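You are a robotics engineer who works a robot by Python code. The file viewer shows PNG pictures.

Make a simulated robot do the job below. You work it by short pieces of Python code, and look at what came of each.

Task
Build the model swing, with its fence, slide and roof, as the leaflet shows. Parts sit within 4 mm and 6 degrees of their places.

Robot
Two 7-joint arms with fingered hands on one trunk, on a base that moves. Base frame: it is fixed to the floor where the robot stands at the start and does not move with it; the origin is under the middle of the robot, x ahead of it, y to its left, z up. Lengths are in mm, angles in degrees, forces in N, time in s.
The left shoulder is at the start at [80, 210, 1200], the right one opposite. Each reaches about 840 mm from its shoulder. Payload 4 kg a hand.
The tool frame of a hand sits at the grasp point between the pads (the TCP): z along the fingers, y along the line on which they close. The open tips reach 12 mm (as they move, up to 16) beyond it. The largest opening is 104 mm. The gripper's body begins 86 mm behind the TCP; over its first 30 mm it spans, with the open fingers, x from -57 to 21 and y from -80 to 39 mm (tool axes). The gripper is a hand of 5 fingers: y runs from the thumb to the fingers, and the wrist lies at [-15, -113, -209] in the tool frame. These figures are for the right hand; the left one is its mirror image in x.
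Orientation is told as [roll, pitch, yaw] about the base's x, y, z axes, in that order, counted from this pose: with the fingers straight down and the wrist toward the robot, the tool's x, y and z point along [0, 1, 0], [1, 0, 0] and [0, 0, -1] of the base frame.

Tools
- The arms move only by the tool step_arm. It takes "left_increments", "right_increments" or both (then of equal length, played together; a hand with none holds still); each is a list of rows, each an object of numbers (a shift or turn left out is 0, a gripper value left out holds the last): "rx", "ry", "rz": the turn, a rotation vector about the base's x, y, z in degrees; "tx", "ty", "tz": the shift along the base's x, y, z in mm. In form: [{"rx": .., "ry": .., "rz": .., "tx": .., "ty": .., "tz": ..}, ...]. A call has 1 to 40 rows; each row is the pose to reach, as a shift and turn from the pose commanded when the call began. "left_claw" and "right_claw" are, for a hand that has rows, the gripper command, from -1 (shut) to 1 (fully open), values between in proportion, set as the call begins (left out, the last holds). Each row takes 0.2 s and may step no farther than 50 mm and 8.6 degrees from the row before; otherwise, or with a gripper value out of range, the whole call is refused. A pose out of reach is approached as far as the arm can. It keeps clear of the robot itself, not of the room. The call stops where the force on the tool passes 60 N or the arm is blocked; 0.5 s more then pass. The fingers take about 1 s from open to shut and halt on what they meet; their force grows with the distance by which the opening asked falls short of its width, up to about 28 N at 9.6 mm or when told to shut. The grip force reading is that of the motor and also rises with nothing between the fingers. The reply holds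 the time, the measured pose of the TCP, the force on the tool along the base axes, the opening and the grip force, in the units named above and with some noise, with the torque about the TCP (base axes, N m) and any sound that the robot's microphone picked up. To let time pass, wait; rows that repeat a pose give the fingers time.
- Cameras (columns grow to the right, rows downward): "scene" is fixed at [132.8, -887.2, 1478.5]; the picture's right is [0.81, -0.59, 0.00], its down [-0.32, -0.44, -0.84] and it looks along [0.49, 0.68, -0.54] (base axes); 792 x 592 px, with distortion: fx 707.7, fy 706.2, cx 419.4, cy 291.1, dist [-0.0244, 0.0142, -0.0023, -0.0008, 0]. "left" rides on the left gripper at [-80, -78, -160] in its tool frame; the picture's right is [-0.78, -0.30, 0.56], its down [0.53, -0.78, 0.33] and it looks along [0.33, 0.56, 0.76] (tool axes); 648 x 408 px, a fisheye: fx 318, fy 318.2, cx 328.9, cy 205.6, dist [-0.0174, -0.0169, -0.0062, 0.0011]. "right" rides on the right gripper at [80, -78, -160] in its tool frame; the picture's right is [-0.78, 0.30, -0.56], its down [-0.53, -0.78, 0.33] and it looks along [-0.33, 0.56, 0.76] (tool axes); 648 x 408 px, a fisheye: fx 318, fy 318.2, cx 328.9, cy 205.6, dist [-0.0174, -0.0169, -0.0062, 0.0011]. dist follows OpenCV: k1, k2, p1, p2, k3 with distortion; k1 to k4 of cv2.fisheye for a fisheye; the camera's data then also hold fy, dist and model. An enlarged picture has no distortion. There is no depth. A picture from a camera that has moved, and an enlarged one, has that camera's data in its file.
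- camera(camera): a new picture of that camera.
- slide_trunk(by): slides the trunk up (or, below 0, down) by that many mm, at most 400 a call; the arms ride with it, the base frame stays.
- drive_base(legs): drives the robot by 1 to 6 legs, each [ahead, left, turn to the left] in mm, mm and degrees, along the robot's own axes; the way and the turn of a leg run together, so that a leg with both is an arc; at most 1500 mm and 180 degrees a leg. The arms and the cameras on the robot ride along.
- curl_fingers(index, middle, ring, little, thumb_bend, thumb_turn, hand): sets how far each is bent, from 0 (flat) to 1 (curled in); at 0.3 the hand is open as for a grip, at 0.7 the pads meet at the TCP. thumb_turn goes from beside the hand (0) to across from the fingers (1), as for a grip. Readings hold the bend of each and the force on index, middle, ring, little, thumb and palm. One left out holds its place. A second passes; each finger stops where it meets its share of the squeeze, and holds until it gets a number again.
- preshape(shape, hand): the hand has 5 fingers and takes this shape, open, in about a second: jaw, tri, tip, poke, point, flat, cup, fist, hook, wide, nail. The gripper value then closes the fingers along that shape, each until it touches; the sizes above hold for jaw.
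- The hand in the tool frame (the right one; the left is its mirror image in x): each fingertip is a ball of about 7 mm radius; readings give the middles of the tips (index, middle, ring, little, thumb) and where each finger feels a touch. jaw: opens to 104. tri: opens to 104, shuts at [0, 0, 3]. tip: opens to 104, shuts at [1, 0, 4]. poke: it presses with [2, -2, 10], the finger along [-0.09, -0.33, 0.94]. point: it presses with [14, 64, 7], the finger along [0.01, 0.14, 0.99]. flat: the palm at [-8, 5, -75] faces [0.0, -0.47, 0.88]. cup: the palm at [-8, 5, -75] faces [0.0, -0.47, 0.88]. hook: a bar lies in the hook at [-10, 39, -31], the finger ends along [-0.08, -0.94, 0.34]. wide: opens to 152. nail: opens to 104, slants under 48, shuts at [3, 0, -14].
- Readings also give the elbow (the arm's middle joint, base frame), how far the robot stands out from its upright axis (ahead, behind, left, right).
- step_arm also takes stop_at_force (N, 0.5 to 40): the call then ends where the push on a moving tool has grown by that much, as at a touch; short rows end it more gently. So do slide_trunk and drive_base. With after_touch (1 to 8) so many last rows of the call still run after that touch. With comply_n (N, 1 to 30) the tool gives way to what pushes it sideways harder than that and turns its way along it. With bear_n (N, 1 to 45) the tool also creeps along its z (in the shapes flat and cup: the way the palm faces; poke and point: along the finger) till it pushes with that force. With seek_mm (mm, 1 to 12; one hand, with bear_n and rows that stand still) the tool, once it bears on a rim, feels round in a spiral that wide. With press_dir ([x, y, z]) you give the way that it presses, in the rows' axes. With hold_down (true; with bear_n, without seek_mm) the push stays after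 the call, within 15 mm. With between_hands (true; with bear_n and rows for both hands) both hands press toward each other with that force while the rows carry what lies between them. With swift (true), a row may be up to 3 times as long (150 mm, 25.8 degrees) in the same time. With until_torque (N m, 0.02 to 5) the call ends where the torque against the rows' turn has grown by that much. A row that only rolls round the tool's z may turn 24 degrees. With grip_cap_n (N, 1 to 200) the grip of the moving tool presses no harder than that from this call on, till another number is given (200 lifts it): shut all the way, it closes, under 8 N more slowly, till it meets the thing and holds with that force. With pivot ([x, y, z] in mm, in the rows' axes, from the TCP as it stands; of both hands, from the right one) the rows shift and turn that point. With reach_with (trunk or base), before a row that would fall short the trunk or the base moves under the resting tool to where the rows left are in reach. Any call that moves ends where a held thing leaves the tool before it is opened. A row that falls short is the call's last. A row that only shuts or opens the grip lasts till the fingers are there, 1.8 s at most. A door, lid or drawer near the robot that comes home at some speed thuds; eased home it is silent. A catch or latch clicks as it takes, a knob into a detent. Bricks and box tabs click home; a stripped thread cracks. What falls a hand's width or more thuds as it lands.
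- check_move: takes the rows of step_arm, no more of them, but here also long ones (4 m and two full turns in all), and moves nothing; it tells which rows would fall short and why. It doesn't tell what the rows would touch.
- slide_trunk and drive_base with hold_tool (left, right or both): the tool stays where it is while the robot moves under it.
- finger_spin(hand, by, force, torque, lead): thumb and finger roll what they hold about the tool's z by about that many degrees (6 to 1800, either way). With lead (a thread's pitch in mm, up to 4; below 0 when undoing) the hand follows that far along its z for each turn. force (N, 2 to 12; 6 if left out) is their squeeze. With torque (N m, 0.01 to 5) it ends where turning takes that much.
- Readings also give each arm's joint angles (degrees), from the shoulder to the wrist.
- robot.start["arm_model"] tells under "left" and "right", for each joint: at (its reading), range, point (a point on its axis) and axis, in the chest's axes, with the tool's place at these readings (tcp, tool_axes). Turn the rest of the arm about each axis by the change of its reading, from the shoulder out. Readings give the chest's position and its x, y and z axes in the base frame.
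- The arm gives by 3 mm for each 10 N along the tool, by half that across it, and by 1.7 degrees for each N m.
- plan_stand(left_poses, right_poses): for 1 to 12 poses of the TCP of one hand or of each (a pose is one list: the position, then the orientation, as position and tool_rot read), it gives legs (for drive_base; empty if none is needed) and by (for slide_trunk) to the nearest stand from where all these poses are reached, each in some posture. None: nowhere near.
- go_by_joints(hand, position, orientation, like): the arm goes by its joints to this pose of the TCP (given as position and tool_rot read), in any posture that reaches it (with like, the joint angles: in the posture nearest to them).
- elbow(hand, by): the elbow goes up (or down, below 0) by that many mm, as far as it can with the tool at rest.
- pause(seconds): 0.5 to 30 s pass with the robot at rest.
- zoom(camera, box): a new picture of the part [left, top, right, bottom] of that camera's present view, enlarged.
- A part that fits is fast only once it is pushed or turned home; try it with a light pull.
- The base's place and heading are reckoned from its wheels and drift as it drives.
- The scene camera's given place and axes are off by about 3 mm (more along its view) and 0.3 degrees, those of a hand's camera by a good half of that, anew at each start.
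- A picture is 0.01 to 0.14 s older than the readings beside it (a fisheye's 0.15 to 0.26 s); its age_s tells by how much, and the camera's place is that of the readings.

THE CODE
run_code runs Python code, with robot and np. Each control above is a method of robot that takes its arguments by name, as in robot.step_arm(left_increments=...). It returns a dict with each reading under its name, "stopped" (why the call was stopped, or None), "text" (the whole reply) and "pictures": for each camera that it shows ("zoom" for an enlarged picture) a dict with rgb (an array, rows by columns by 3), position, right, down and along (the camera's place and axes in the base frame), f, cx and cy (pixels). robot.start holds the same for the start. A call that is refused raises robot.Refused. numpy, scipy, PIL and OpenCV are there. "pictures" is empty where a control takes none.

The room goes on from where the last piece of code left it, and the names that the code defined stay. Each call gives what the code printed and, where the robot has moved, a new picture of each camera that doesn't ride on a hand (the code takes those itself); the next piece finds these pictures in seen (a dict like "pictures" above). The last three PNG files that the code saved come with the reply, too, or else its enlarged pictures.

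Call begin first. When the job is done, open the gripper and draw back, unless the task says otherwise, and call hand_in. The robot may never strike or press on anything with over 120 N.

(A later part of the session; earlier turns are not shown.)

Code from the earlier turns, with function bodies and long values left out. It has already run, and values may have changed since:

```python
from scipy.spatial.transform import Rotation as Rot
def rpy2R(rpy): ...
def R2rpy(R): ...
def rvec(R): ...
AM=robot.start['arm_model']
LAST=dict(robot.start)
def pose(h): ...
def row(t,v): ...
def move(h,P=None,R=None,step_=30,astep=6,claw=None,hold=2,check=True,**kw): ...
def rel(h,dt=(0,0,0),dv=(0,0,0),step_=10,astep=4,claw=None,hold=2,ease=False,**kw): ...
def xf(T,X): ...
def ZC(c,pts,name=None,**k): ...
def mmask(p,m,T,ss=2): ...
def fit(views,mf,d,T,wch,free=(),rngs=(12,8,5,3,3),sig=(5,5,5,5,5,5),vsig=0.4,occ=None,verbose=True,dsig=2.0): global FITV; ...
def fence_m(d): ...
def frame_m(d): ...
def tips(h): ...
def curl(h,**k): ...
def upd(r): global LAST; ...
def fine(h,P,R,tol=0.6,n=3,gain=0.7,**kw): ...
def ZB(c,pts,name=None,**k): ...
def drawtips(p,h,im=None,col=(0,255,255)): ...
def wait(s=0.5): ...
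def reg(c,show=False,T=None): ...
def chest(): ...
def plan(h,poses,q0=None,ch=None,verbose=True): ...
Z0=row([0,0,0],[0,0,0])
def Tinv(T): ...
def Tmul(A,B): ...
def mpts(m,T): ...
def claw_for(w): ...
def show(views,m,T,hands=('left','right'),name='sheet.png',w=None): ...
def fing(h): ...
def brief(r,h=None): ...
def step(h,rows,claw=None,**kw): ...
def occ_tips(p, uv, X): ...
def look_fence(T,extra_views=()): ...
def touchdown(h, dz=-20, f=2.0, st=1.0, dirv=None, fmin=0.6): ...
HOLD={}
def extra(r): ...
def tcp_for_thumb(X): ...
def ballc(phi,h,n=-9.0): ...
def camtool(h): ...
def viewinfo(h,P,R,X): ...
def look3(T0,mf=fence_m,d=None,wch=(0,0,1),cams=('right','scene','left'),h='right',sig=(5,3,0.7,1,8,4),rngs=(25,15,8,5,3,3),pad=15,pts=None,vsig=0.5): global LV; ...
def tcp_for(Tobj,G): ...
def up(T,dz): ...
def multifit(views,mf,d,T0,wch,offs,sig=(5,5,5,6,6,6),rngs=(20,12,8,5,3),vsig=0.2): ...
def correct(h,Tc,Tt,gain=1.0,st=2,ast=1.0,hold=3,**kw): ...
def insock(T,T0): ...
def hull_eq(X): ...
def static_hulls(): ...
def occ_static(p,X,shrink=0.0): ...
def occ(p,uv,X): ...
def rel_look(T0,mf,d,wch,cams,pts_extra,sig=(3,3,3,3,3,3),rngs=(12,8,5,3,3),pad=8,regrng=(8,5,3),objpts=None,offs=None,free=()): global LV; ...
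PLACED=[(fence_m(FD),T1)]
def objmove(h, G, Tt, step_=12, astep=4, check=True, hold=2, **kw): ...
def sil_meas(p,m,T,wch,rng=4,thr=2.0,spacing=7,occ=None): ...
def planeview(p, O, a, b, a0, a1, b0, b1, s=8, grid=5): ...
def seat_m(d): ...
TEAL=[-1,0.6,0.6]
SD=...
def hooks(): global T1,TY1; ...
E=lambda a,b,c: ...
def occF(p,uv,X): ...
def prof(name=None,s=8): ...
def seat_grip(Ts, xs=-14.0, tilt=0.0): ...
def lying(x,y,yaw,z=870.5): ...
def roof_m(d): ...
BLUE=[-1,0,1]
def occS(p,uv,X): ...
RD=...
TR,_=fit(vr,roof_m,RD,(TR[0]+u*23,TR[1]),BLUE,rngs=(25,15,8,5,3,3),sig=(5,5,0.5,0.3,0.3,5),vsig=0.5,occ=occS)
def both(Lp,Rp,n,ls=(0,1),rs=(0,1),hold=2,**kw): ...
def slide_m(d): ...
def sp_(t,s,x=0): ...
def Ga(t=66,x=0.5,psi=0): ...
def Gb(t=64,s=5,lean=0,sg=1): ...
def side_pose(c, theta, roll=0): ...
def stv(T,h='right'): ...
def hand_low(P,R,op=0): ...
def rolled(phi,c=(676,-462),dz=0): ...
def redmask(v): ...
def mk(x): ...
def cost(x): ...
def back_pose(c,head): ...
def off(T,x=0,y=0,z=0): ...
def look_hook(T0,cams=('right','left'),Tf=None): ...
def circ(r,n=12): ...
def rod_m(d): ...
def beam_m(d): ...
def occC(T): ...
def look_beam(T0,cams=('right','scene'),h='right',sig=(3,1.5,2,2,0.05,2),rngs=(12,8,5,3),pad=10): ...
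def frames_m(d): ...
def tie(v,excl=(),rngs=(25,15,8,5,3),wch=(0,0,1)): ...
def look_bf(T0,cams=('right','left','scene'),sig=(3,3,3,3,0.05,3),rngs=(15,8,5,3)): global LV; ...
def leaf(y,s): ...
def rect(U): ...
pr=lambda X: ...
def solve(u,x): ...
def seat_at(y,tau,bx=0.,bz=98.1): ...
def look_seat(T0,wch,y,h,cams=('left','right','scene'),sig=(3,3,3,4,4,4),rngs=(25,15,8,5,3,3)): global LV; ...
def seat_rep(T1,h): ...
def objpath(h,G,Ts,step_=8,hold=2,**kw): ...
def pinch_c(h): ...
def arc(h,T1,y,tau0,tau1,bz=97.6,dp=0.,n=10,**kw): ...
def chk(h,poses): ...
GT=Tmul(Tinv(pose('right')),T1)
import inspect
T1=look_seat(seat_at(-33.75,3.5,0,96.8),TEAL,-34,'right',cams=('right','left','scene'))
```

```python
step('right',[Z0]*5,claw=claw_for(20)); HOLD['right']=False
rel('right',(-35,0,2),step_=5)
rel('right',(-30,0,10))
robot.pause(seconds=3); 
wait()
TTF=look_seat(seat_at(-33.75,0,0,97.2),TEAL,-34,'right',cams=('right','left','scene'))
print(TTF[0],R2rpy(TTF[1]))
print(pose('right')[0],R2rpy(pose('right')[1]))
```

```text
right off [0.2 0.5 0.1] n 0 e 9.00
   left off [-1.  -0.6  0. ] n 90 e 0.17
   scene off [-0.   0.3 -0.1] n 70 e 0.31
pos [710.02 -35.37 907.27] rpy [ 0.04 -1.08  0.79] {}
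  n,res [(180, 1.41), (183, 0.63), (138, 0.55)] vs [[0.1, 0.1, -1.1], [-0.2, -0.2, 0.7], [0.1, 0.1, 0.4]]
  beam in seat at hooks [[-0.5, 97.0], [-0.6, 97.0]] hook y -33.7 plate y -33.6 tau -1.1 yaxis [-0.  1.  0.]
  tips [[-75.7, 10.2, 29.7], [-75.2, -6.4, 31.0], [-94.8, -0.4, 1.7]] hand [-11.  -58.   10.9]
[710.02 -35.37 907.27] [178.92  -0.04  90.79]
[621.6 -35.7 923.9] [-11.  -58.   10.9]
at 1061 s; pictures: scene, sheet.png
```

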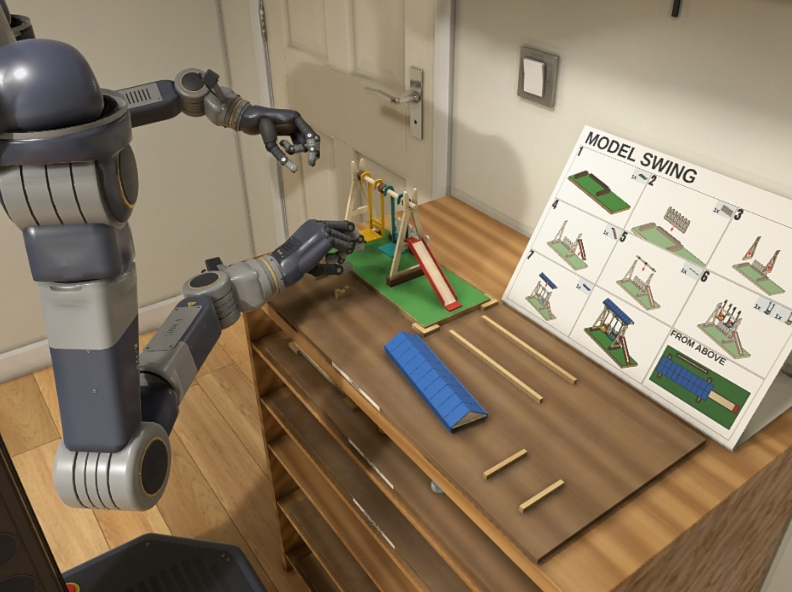

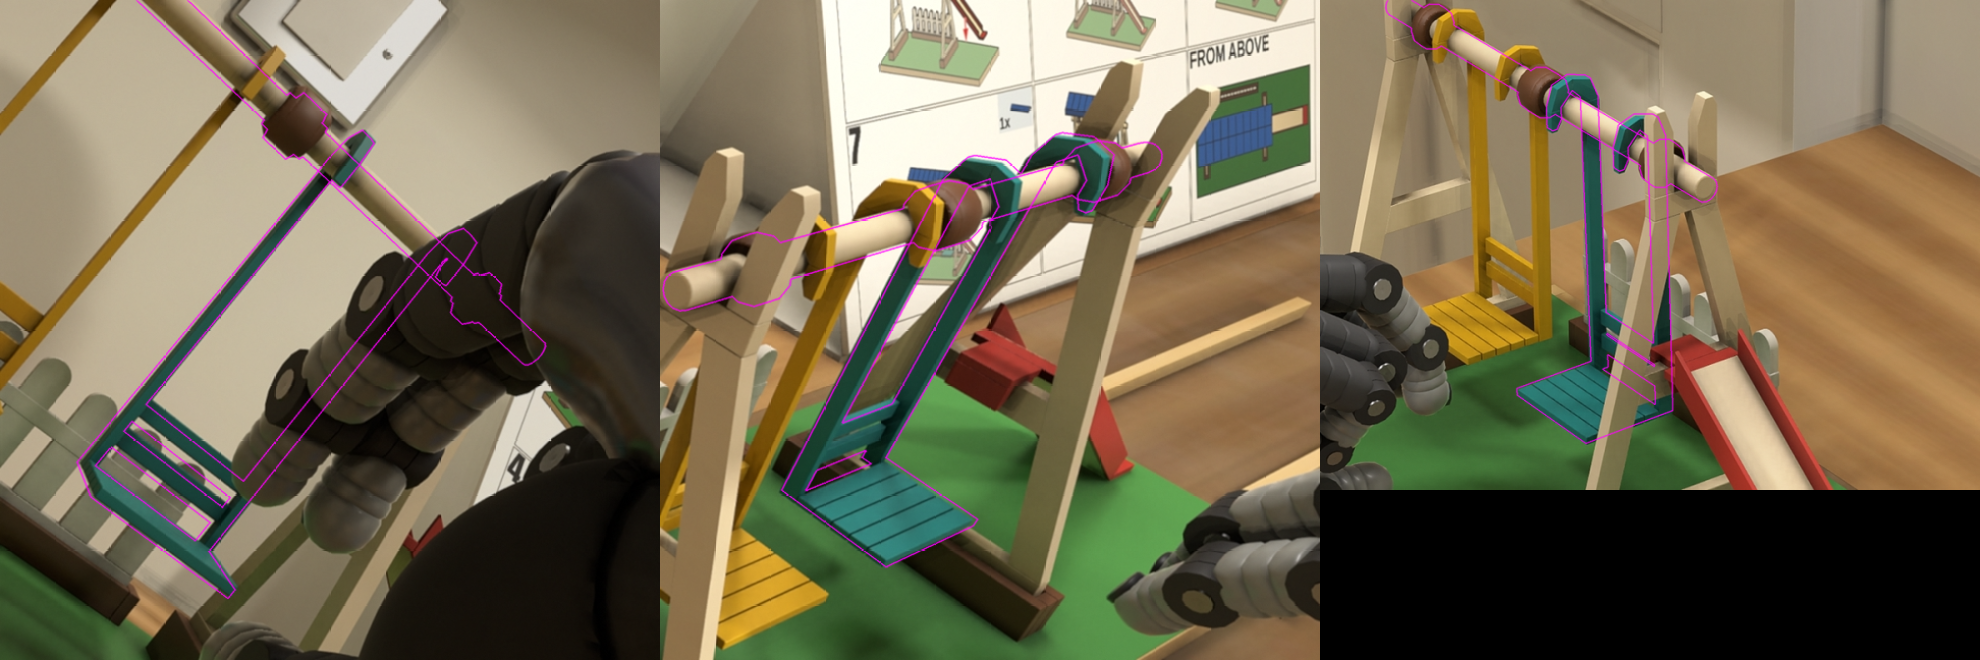

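```python
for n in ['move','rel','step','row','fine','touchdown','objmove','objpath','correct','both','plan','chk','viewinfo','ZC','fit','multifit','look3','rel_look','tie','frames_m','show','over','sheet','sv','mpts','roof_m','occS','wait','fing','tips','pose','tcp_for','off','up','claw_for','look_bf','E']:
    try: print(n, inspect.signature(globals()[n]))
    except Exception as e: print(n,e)
print(RD); print(type(PLACED), len(PLACED), [type(x) for x in PLACED[-1]])
m=roof_m(RD); print(type(m), len(m)); print(m)
print(TR[0],R2rpy(TR[1]), TR[1])
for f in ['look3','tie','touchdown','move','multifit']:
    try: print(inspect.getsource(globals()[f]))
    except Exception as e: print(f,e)
```

```text
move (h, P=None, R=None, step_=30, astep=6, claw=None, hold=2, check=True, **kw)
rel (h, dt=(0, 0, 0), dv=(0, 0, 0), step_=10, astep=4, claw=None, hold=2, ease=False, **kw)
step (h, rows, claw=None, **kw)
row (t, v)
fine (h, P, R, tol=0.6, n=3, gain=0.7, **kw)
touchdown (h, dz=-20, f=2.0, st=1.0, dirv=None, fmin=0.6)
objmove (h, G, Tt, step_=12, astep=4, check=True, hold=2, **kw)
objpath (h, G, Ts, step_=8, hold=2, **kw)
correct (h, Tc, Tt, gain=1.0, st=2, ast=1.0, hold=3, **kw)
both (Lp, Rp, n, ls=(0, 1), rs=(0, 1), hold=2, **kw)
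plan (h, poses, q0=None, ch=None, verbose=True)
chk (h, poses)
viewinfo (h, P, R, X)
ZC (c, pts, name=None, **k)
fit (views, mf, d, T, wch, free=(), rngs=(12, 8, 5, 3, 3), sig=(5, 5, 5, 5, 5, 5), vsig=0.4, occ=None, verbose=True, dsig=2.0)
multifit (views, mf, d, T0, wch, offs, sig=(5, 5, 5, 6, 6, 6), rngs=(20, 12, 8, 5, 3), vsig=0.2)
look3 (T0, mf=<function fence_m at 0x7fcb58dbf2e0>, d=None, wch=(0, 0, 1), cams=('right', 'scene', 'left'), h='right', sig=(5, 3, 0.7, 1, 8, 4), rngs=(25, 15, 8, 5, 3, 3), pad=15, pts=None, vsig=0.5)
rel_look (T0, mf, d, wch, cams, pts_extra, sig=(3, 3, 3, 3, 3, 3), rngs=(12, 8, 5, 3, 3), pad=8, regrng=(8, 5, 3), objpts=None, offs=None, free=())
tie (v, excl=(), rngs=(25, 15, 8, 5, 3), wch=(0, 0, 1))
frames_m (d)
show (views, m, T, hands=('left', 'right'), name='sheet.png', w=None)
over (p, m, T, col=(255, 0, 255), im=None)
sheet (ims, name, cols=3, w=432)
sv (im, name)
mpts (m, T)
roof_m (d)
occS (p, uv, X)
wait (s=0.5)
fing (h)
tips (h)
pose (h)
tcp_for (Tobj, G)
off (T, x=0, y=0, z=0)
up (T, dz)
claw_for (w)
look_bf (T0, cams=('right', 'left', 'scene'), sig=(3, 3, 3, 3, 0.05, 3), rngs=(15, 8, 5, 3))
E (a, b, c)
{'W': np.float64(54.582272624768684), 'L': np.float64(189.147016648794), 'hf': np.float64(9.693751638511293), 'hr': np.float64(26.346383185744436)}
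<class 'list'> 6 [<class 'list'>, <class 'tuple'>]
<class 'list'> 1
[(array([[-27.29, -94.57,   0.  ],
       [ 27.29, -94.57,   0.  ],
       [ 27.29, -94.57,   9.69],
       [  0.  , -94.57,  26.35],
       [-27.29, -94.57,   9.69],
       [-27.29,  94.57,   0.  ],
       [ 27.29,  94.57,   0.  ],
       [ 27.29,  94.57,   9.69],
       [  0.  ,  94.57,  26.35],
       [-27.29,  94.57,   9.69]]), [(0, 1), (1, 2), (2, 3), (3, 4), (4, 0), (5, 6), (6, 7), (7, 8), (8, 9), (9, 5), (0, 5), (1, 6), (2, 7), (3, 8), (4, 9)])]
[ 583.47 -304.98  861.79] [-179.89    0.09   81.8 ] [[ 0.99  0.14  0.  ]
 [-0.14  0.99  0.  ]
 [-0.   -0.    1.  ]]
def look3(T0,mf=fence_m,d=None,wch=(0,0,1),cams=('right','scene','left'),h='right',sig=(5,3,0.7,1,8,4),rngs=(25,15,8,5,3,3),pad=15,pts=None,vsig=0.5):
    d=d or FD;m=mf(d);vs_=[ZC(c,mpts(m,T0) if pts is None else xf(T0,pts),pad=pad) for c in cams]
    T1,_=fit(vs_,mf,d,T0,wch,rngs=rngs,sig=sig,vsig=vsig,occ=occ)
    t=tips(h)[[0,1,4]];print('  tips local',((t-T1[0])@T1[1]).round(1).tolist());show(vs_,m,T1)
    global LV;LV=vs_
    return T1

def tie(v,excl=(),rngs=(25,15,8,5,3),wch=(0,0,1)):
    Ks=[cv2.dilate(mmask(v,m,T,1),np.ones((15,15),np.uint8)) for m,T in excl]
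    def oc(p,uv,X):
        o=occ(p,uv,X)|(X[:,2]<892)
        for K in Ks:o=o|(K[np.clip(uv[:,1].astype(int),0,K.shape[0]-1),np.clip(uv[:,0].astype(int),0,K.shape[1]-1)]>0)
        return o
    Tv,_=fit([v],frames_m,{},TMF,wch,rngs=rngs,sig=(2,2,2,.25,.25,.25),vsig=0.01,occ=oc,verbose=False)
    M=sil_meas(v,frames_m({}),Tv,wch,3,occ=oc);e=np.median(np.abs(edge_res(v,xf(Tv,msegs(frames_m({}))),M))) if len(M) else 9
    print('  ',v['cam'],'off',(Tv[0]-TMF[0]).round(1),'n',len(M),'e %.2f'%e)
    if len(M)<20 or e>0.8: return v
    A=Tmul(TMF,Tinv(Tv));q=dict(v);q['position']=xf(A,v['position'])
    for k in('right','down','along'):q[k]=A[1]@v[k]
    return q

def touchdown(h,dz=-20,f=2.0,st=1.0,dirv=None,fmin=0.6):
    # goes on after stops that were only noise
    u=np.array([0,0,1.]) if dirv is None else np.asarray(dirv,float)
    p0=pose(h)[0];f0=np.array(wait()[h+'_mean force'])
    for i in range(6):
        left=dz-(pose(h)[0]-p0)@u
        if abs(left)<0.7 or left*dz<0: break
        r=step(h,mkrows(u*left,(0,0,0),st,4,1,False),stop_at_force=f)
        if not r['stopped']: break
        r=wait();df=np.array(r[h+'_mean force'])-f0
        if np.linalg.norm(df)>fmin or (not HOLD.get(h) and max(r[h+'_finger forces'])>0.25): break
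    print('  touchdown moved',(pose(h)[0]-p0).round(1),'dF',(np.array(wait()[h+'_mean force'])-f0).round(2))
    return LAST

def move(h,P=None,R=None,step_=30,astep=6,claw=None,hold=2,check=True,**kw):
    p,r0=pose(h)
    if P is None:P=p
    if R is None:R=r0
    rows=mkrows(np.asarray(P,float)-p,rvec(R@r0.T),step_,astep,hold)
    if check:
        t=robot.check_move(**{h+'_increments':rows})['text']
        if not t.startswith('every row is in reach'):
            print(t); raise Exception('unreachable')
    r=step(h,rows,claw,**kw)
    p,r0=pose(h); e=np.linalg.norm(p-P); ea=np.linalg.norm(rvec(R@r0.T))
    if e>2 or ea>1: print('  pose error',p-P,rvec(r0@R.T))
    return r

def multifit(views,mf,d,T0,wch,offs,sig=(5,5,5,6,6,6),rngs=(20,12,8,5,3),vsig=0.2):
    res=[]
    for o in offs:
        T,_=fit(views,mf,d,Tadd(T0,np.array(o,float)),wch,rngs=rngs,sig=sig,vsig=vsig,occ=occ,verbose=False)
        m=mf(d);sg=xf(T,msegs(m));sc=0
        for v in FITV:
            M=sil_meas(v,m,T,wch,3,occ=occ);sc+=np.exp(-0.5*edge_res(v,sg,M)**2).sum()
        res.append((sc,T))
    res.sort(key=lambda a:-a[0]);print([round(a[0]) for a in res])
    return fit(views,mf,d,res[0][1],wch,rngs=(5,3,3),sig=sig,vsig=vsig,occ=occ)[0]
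at 1061 s; pictures: none, as the robot has not moved
```

```python
PLACED.append([seat_m(SD),TTF] if isinstance(PLACED[-1],list) else (seat_m(SD),TTF))
a=robot.zoom(camera='scene',box=[370,315,510,445])['pictures']['zoom']
b=robot.zoom(camera='scene',box=[510,255,660,380])['pictures']['zoom']
c=robot.zoom(camera='scene',box=[635,325,765,440])['pictures']['zoom']
from PIL import Image
Image.fromarray(a['rgb']).save('a.png');Image.fromarray(b['rgb']).save('b.png');Image.fromarray(c['rgb']).save('c.png')
```

```text
at 1061 s; pictures: a.png, b.png, c.png
```

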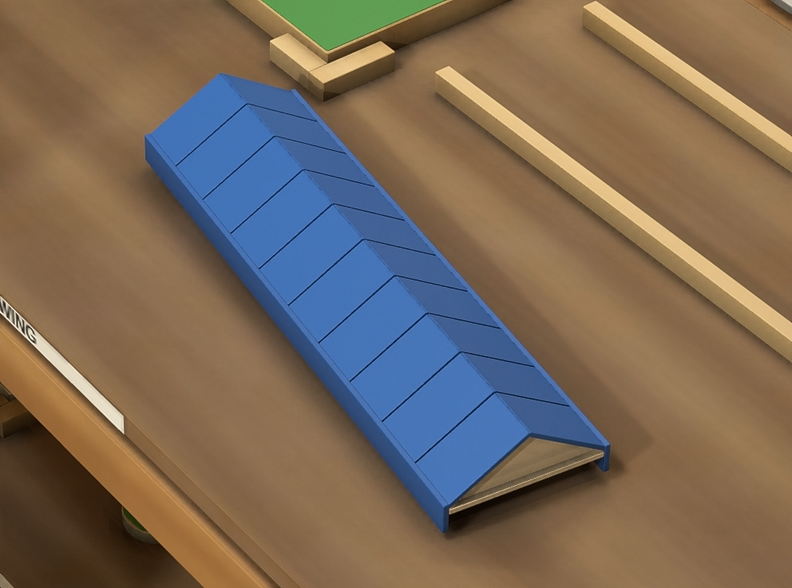

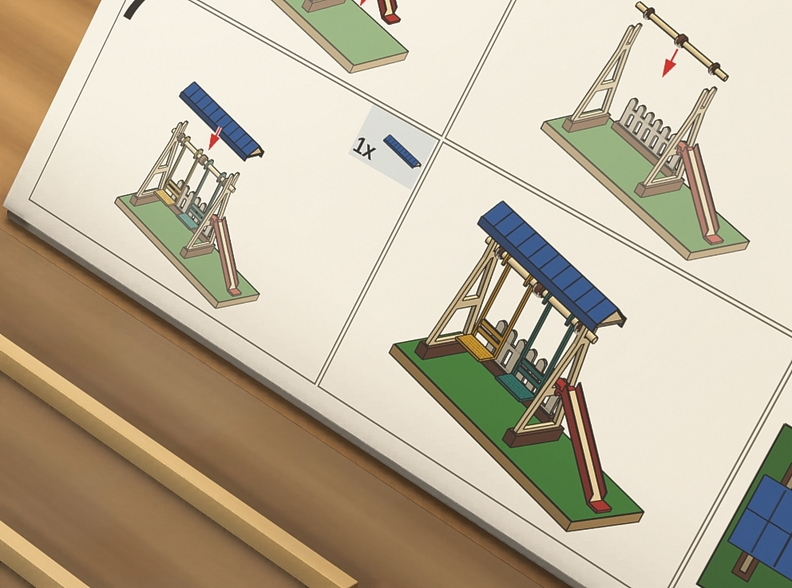

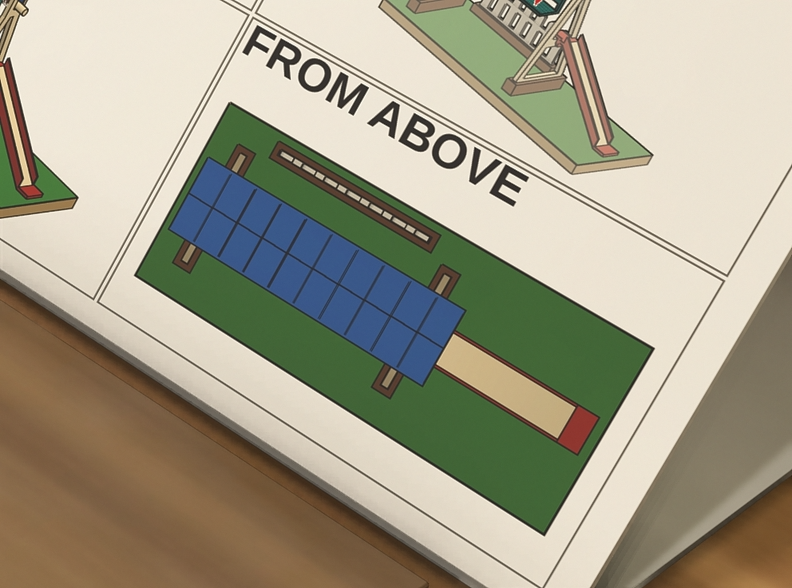

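```python
print(type(PLACED[0]),type(PLACED[-1]))
PLACED[-1]=(seat_m(SD),TTF)
R0=rpy2R([0,0,-8.2]);R1=rpy2R([0,0,0.6])
ps=[((590,-120,970),rpy2R([-5,-35,5])),((583,-305,950),R0),((583,-305,873),R0),((583,-305,930),R0),((680,-230,1060),rpy2R([0,0,-3])),((707,-100,1062),R1),((707,-2,1060),R1),((707,-2,1034),R1)]
ps=[(np.array(p,float),R) for p,R in ps]
plan('right',ps); chk('right',ps)
print(LAST['right_joint angles'],AM['right']['range'])
print(viewinfo('left',*pose('left'),(707,-2,1030)))
for P,r in [((620,110,925),[11,-58,-11]),((610,120,940),[11,-70,-11]),((640,170,930),[-20,-65,-20])]:
    print(P,r,viewinfo('left',P,rpy2R(r),(707,-2,1030)),viewinfo('left',P,rpy2R(r),(707,-77,1030)),viewinfo('left',P,rpy2R(r),(707,73,1030)))
```

```text
<class 'tuple'> <class 'tuple'>
right [ 590. -120.  970.] err 0.0 path 0.0 q [-62. -18.  30. 129. -34. -54.  38.] margin 18.0 elbow [ 166. -300.  940.] wrist [ 377. -135. 1077.]
right [ 583. -305.  950.] err 0.0 path 0.0 q [ -23.   25.   52.  119.   -5. -101.  -27.] margin 14.0 elbow [ 329. -148.  943.] wrist [ 468. -304. 1159.]
right [ 583. -305.  873.] err 0.0 path 0.0 q [-30.   9.  55. 114.   4. -84. -19.] margin 31.0 elbow [ 249. -177.  922.] wrist [ 469. -304. 1082.]
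right [ 583. -305.  930.] err 0.0 path 0.0 q [-23.  20.  52. 118.  -2. -97. -24.] margin 18.0 elbow [ 305. -157.  934.] wrist [ 468. -304. 1139.]
right [ 680. -230. 1060.] err 0.0 path 0.0 q [ -20.   53.   33.  102.  -22. -109.  -22.] margin 6.0 elbow [ 438. -120. 1025.] wrist [ 566. -239. 1269.]
right [ 707. -100. 1062.] err 0.0 path 0.0 q [ -33.   55.   27.   93.  -27. -103.   -7.] margin 12.0 elbow [ 418.  -72. 1032.] wrist [ 594. -116. 1271.]
right [ 707.   -2. 1060.] err 0.0 path 0.0 q [-42.  57.  22.  85. -32. -99.   6.] margin 16.0 elbow [ 400.  -40. 1040.] wrist [ 594.  -18. 1269.]
right [ 707.   -2. 1034.] err 0.0 path 0.0 q [-43.  53.  23.  85. -31. -97.   7.] margin 18.0 elbow [ 389.  -47. 1025.] wrist [ 594.  -18. 1243.]
every row is in reach
[-61.8, -12.3, 13.7, 99.9, -96.5, -46.8, 92.1] [[-107.0, 107.0], [-66.0, 124.0], [-147.0, 147.0], [2.0, 147.0], [-164.0, 164.0], [-115.0, 115.0], [-172.0, 172.0]]
(array([ 566.,  291., 1129.]), np.float64(341.0), np.float64(510.0), np.float64(134.0))
(620, 110, 925) [11, -58, -11] (array([441.,  34., 934.]), np.float64(287.0), np.float64(382.0), np.float64(61.0)) (array([441.,  34., 934.]), np.float64(305.0), np.float64(443.0), np.float64(11.0)) (array([441.,  34., 934.]), np.float64(287.0), np.float64(319.0), np.float64(116.0))
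(610, 120, 940) [11, -70, -11] (array([432.,  43., 915.]), np.float64(302.0), np.float64(426.0), np.float64(92.0)) (array([432.,  43., 915.]), np.float64(323.0), np.float64(485.0), np.float64(47.0)) (array([432.,  43., 915.]), np.float64(300.0), np.float64(364.0), np.float64(141.0))
(640, 170, 930) [-20, -65, -20] (array([451., 217., 934.]), np.float64(352.0), np.float64(429.0), np.float64(116.0)) (array([451., 217., 934.]), np.float64(403.0), np.float64(474.0), np.float64(106.0)) (array([451., 217., 934.]), np.float64(310.0), np.float64(370.0), np.float64(131.0))
at 1061 s; pictures: scene
```

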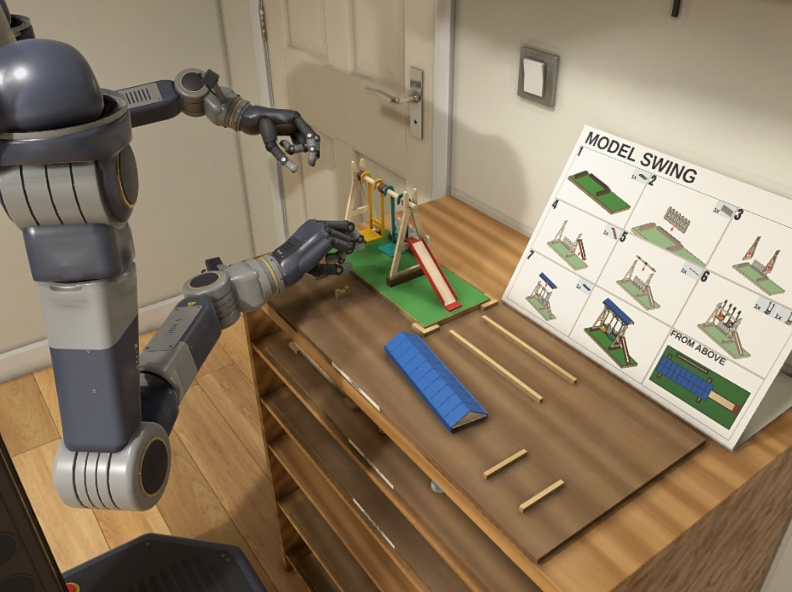

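```python
move('right',(595,-50,945),pose('right')[1],step_=15)
move('right',*ps[0],step_=20,astep=5)
move('right',*ps[1],step_=25,astep=5)
step('right',[Z0]*6,claw=claw_for(76))
wait();fing('right');print(pose('right')[0],R2rpy(pose('right')[1]),LAST['right_joint angles'])
m=roof_m(RD)
vs_=[ZC(c,mpts(m,TR),pad=15) for c in ('right','scene','left')]
TR1,_=fit(vs_[:2],roof_m,RD,TR,BLUE,rngs=(15,8,5,3,3),sig=(4,4,0.7,0.3,0.3,3),occ=occ)
show(vs_,m,TR1,w=660)
```

```text
pose error [ 0.9  1.  -2. ] [-0.24 -0.12 -0.17]
  pose error [-1.  -1.2  1.5] [-0.03 -0.2  -0.1 ]
  tips [[7.7, 44.9, 3.9], [-9.1, 45.4, 3.7], [-0.2, -45.6, 3.0]] w 77.6 gf 0.1 ff [0.0, 0.0, 0.1, 0.0, 0.0, 0.0] touch None
[ 582.  -306.1  951.5] [ 0.  -0.2 -8.3] [-23.4, 25.7, 52.6, 120.8, -5.6, -101.6, -27.3]
pos [ 584.85 -303.77  861.78] rpy [-0.11  0.33 -8.24] {}
  n,res [(61, 0.22), (71, 0.59)] vs [[-0.8, 0.4, -0.4], [0.8, -0.4, 0.4]]
at 1070 s; pictures: scene, sheet.png
```

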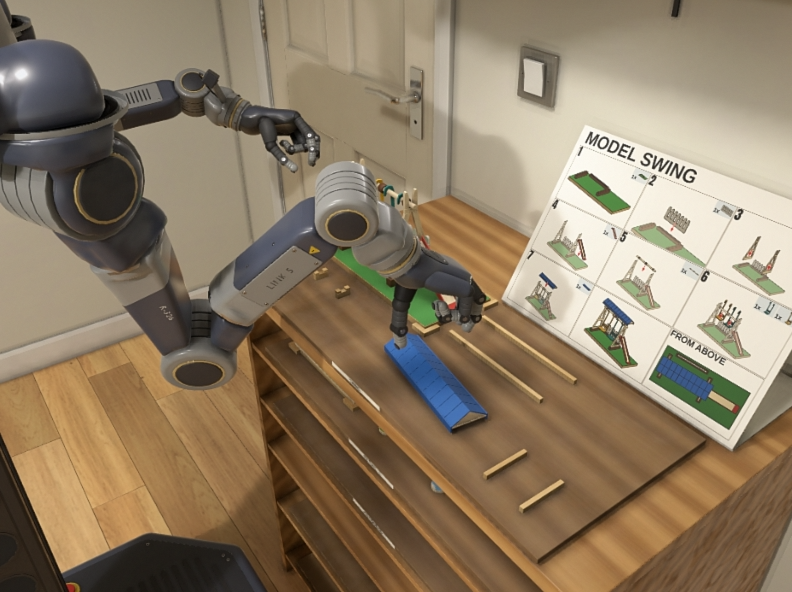

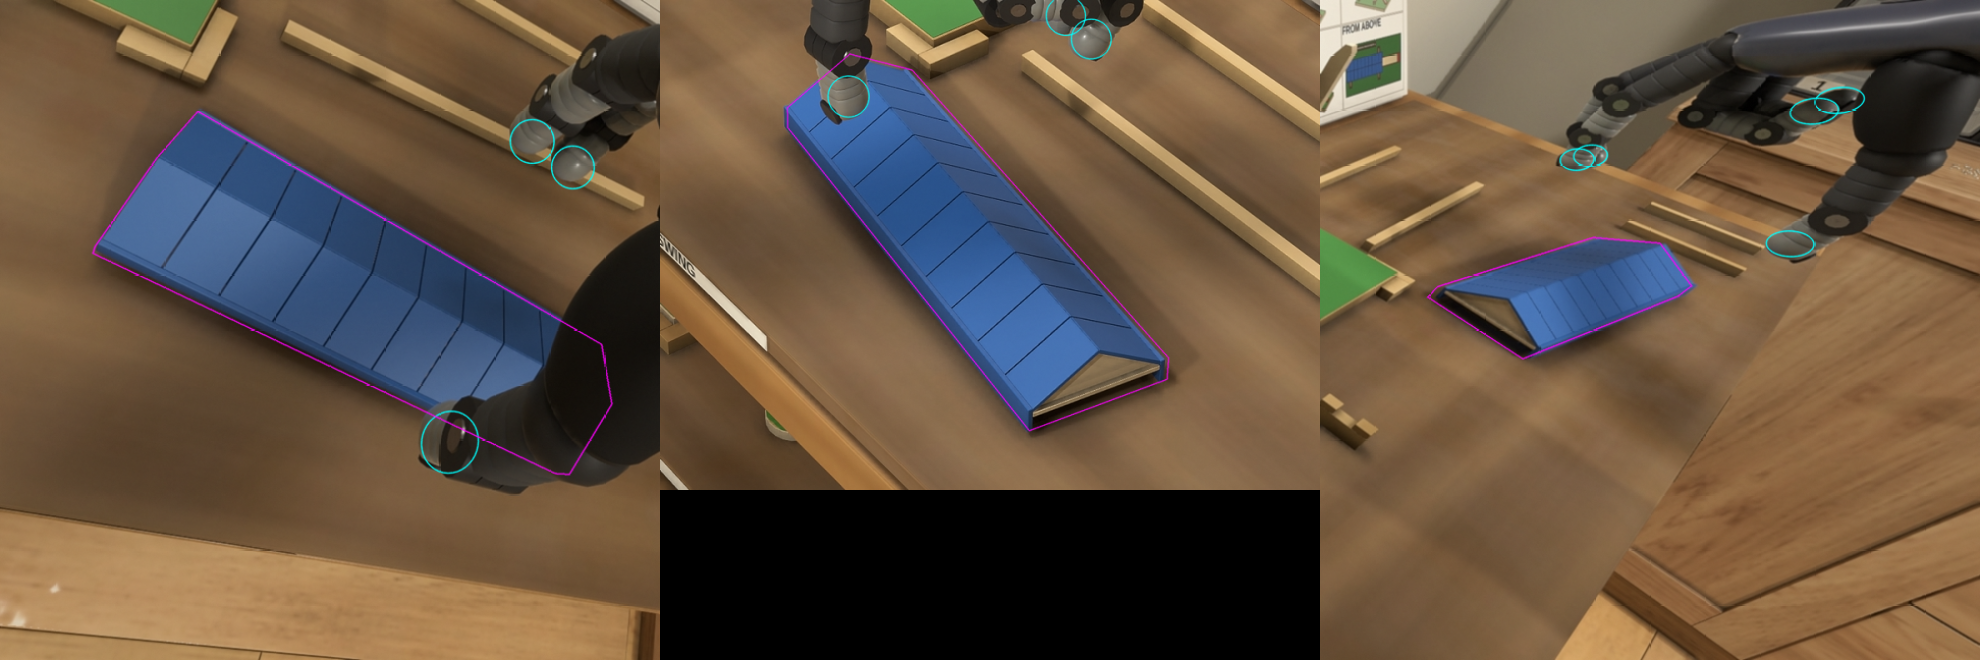

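```python
TR=(np.array([585.1,-303.9,861.5]),Rot.from_euler('z',-8.24,degrees=True).as_matrix())
Rg=rpy2R([0,0,-8.24])
move('right',(585.1,-303.5,895),Rg,step_=12,claw=claw_for(68))
fine('right',np.array([585.1,-303.5,882]),Rg)
wait();fing('right');print(pose('right')[0],R2rpy(pose('right')[1]))
pts_=xf(TR,np.array([[-50,-30,0],[50,-30,0],[-50,30,0],[50,30,0],[0,0,50.]]))
vs_=[ZC(c,pts_,pad=5) for c in ('right','scene','left')]
show(vs_,m,TR,w=660)
print(((tips('right')[[0,1,4]]-TR[0])@TR[1]).round(1))
```

```text
at [ 584.8 -302.8  882.3] [-0.1  0.  -7.8] err [-0.3  0.7  0.3]
  tips [[7.2, 41.2, 3.5], [-9.1, 40.9, 5.5], [0.3, -42.5, 2.8]] w 69.4 gf 0.0 ff [0.1, 0.0, 0.0, 0.0, 0.0, 0.0] touch None
[ 584.8 -302.8  882.3] [-0.1  0.  -7.8]
[[ 40.7   8.6  17.3]
 [ 40.5  -7.7  15.3]
 [-43.    1.   18. ]]
at 1075 s; pictures: scene, sheet.png
```

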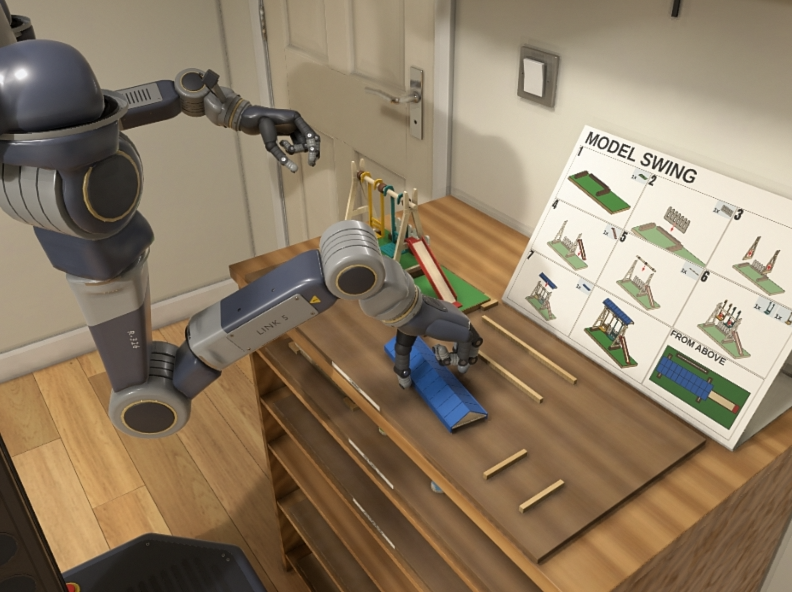

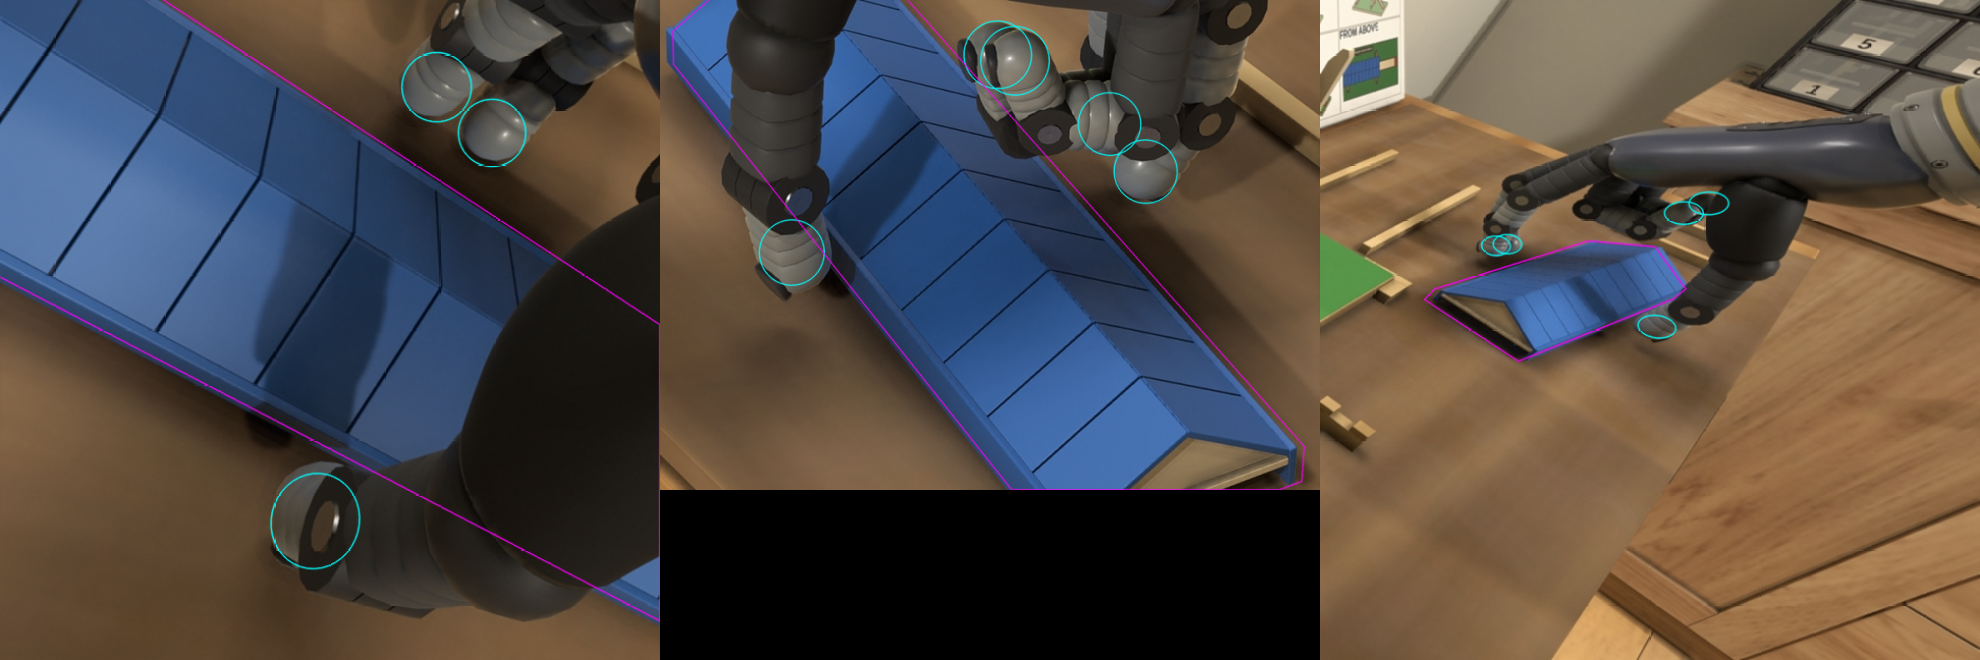

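```python
print(LAST['right_fingertips'])
step('right',[row((0.8,-0.3,-2),(0,0,0))]*4,claw=claw_for(62))
touchdown('right',-12,f=2.0,st=1.0)
wait();fing('right');print(pose('right')[0],R2rpy(pose('right')[1]))
vs_=[ZC(c,pts_,pad=5) for c in ('right','scene','left')]
show(vs_,m,TR,w=660)
print(((tips('right')-TR[0])@TR[1]).round(1))
```

```text
[[7.2, 41.2, 3.5], [-9.1, 40.9, 5.5], [-25.5, -7.0, -55.0], [-36.9, -9.5, -62.0], [0.3, -42.5, 2.8]]
  ! stopped in row 10 (right hand): the force on the tool change
  touchdown moved [-0.5 -0.5 -7.4] dF [-0.1   0.21  1.18]
  tips [[9.4, 38.0, 3.1], [-9.0, 38.1, 4.3], [-0.1, -39.4, 3.0]] w 61.9 gf 0.1 ff [0.0, 0.7, 0.1, 0.0, 0.0, 0.0] touch [None, [-13.7, 37.9, 12.4], None, None, None]
[ 585.6 -304.   873.3] [-0.1 -0.1 -7.8]
[[ 38.4   9.7   8.7]
 [ 38.7  -8.7   7.6]
 [ -6.4 -25.5  66.8]
 [ -8.2 -36.2  73.5]
 [-38.9  -0.4   8.7]]
at 1081 s; pictures: scene, sheet.png
```

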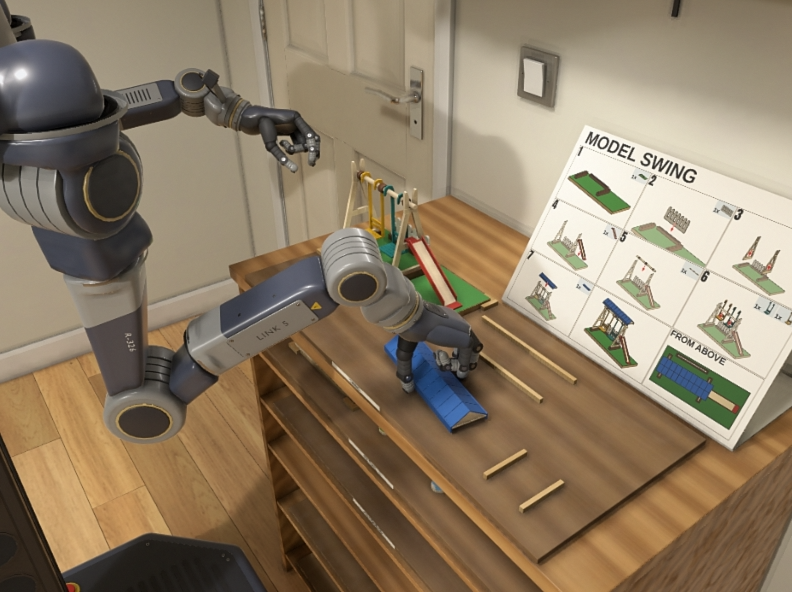

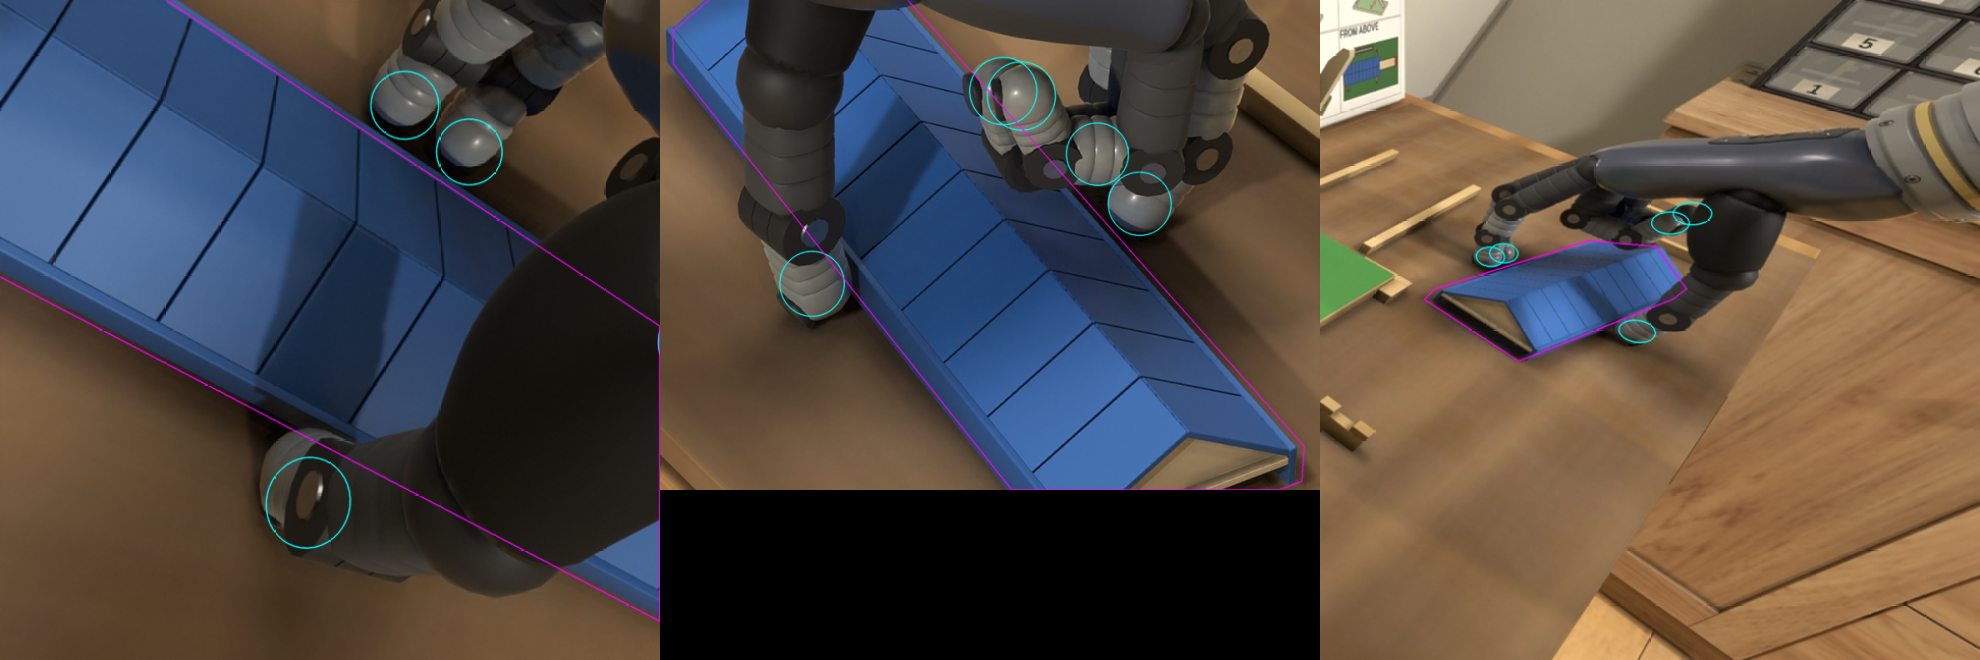

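```python
step('right',[row((0,0,-0.8),(0,0,0))]*3)
wait();fing('right')
step('right',[Z0]*10,claw=-1,grip_cap_n=4)
wait();fing('right');print(pose('right')[0],R2rpy(pose('right')[1]),LAST['right_mean force'])
vs_=[ZC(c,pts_,pad=5) for c in ('right','scene','left')]
show(vs_,m,TR,w=660)
print(((tips('right')-TR[0])@TR[1]).round(1))
```

```text
tips [[8.8, 37.8, 4.3], [-9.0, 38.1, 4.3], [-0.1, -39.4, 3.0]] w 62.6 gf 0.0 ff [0.0, 2.1, 0.0, 0.0, 1.0, 0.0] touch [None, [-11.7, 37.3, 12.0], None, None, [4.1, -43.1, 11.2]]
  tips [[8.7, 29.9, 4.4], [-8.8, 30.3, 4.0], [-0.3, -35.5, 3.0]] w 50.0 gf 4.0 ff [2.7, 1.9, 0.1, 0.1, 6.7, 0.0] touch [[10.0, 27.1, 6.0], [-8.6, 25.6, 3.2], None, None, [1.7, -32.7, 6.5]]
[ 584.8 -301.8  873.1] [ 0.   0.  -7.7] [-0.23, 0.25, 3.59]
[[ 29.2  11.    7.2]
 [ 29.8  -6.5   7.6]
 [ -7.1 -23.   73.8]
 [ -7.6 -33.7  78.9]
 [-36.1   1.4   8.6]]
at 1086 s; pictures: scene, sheet.png
```

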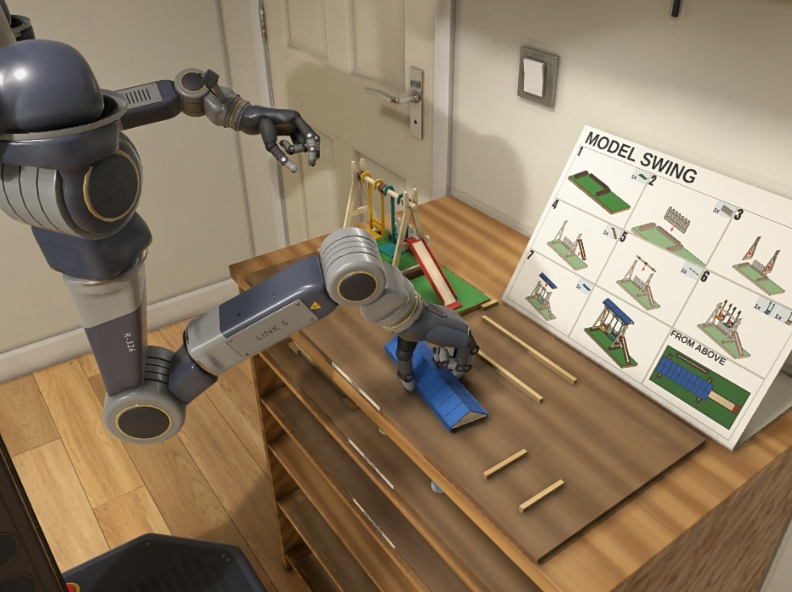

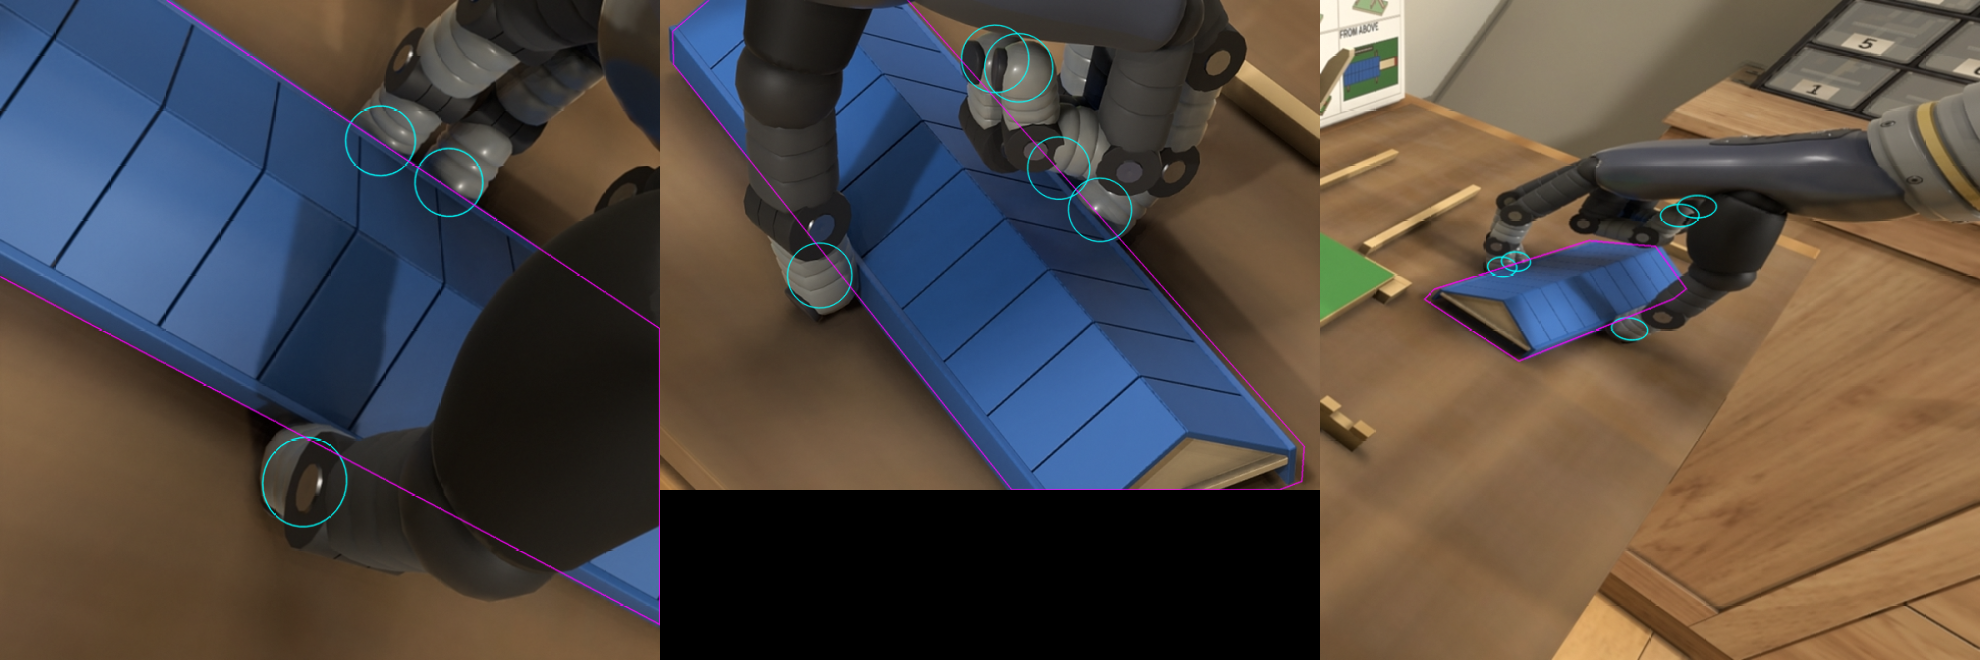

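```python
def look_roof(T0,cams=('right','scene','left'),sig=(3,3,3,2,3,2),rngs=(15,8,5,3,3),shw=True):
    m=roof_m(RD)
    vs_=[ZC(c,mpts(m,T0),pad=12) for c in cams]
    T1,_=fit(vs_,roof_m,RD,T0,BLUE,rngs=rngs,sig=sig,vsig=0.5,occ=occ)
    if shw: show(vs_,m,T1,w=660)
    global LV;LV=vs_
    G=Tmul(Tinv(pose('right')),T1);print('  G',G[0].round(1),rvec(G[1]@G0[1].T).round(2))
    return T1
G0=Tmul(Tinv(pose('right')),TR)
Ta=look_roof(TR,shw=False);G0=Tmul(Tinv(pose('right')),Ta)
HOLD['right']=True
rel('right',(0,0,9),step_=1.5)
wait();fing('right');print(LAST['right_mean force'])
Tb=look_roof(Tmul(pose('right'),G0),shw=False);va=LV
wait(6);fing('right')
Tc=look_roof(Tb);vb=LV
```

```text
pos [ 583.89 -304.41  862.74] rpy [ 0.03  0.39 -8.58] {}
  n,res [(52, 0.13), (33, 0.45), (59, 0.28)] vs [[-0.5, 0.4, -0.3], [0.2, -0.2, 0.0], [0.3, -0.1, 0.2]]
  G [-2.7 -0.6 10.4] [0.39 0.04 0.34]
  tips [[9.0, 31.2, 4.0], [-8.8, 30.3, 4.0], [-0.3, -35.5, 3.0]] w 49.4 gf 3.8 ff [2.1, 2.1, 0.0, 0.1, 4.3, 0.0] touch [[9.3, 24.8, 4.0], [-8.7, 24.5, 3.8], None, None, [-0.1, -28.9, 3.4]]
[0.1, -0.13, -0.59]
pos [ 583.6  -304.4   870.46] rpy [-0.08  1.21 -8.52] {}
  n,res [(52, 0.15), (36, 0.2), (44, 0.21)] vs [[-0.2, 0.0, -0.2], [0.0, -0.0, 0.1], [0.2, -0.0, 0.1]]
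  G [-2.5 -1.1  8.8] [ 0.82 -0.   -0.16]
  tips [[9.2, 30.4, 3.3], [-8.8, 30.3, 4.0], [-0.3, -35.5, 3.0]] w 49.7 gf 4.6 ff [2.2, 1.7, 0.0, 0.0, 4.0, 0.1] touch [[8.6, 24.7, 3.8], [-8.7, 25.4, 3.7], None, None, [0.8, -28.5, 2.3]]
pos [ 583.76 -305.23  869.94] rpy [ -3.03  -1.07 -10.78] {}
  n,res [(43, 0.2), (39, 0.24), (42, 0.33)] vs [[0.0, 0.2, -0.1], [-0.3, -0.0, -0.2], [0.3, -0.2, 0.3]]
  G [-3.2 -0.8  9.4] [-1.36 -3.01  2.12]
at 1094 s; pictures: scene, sheet.png
```

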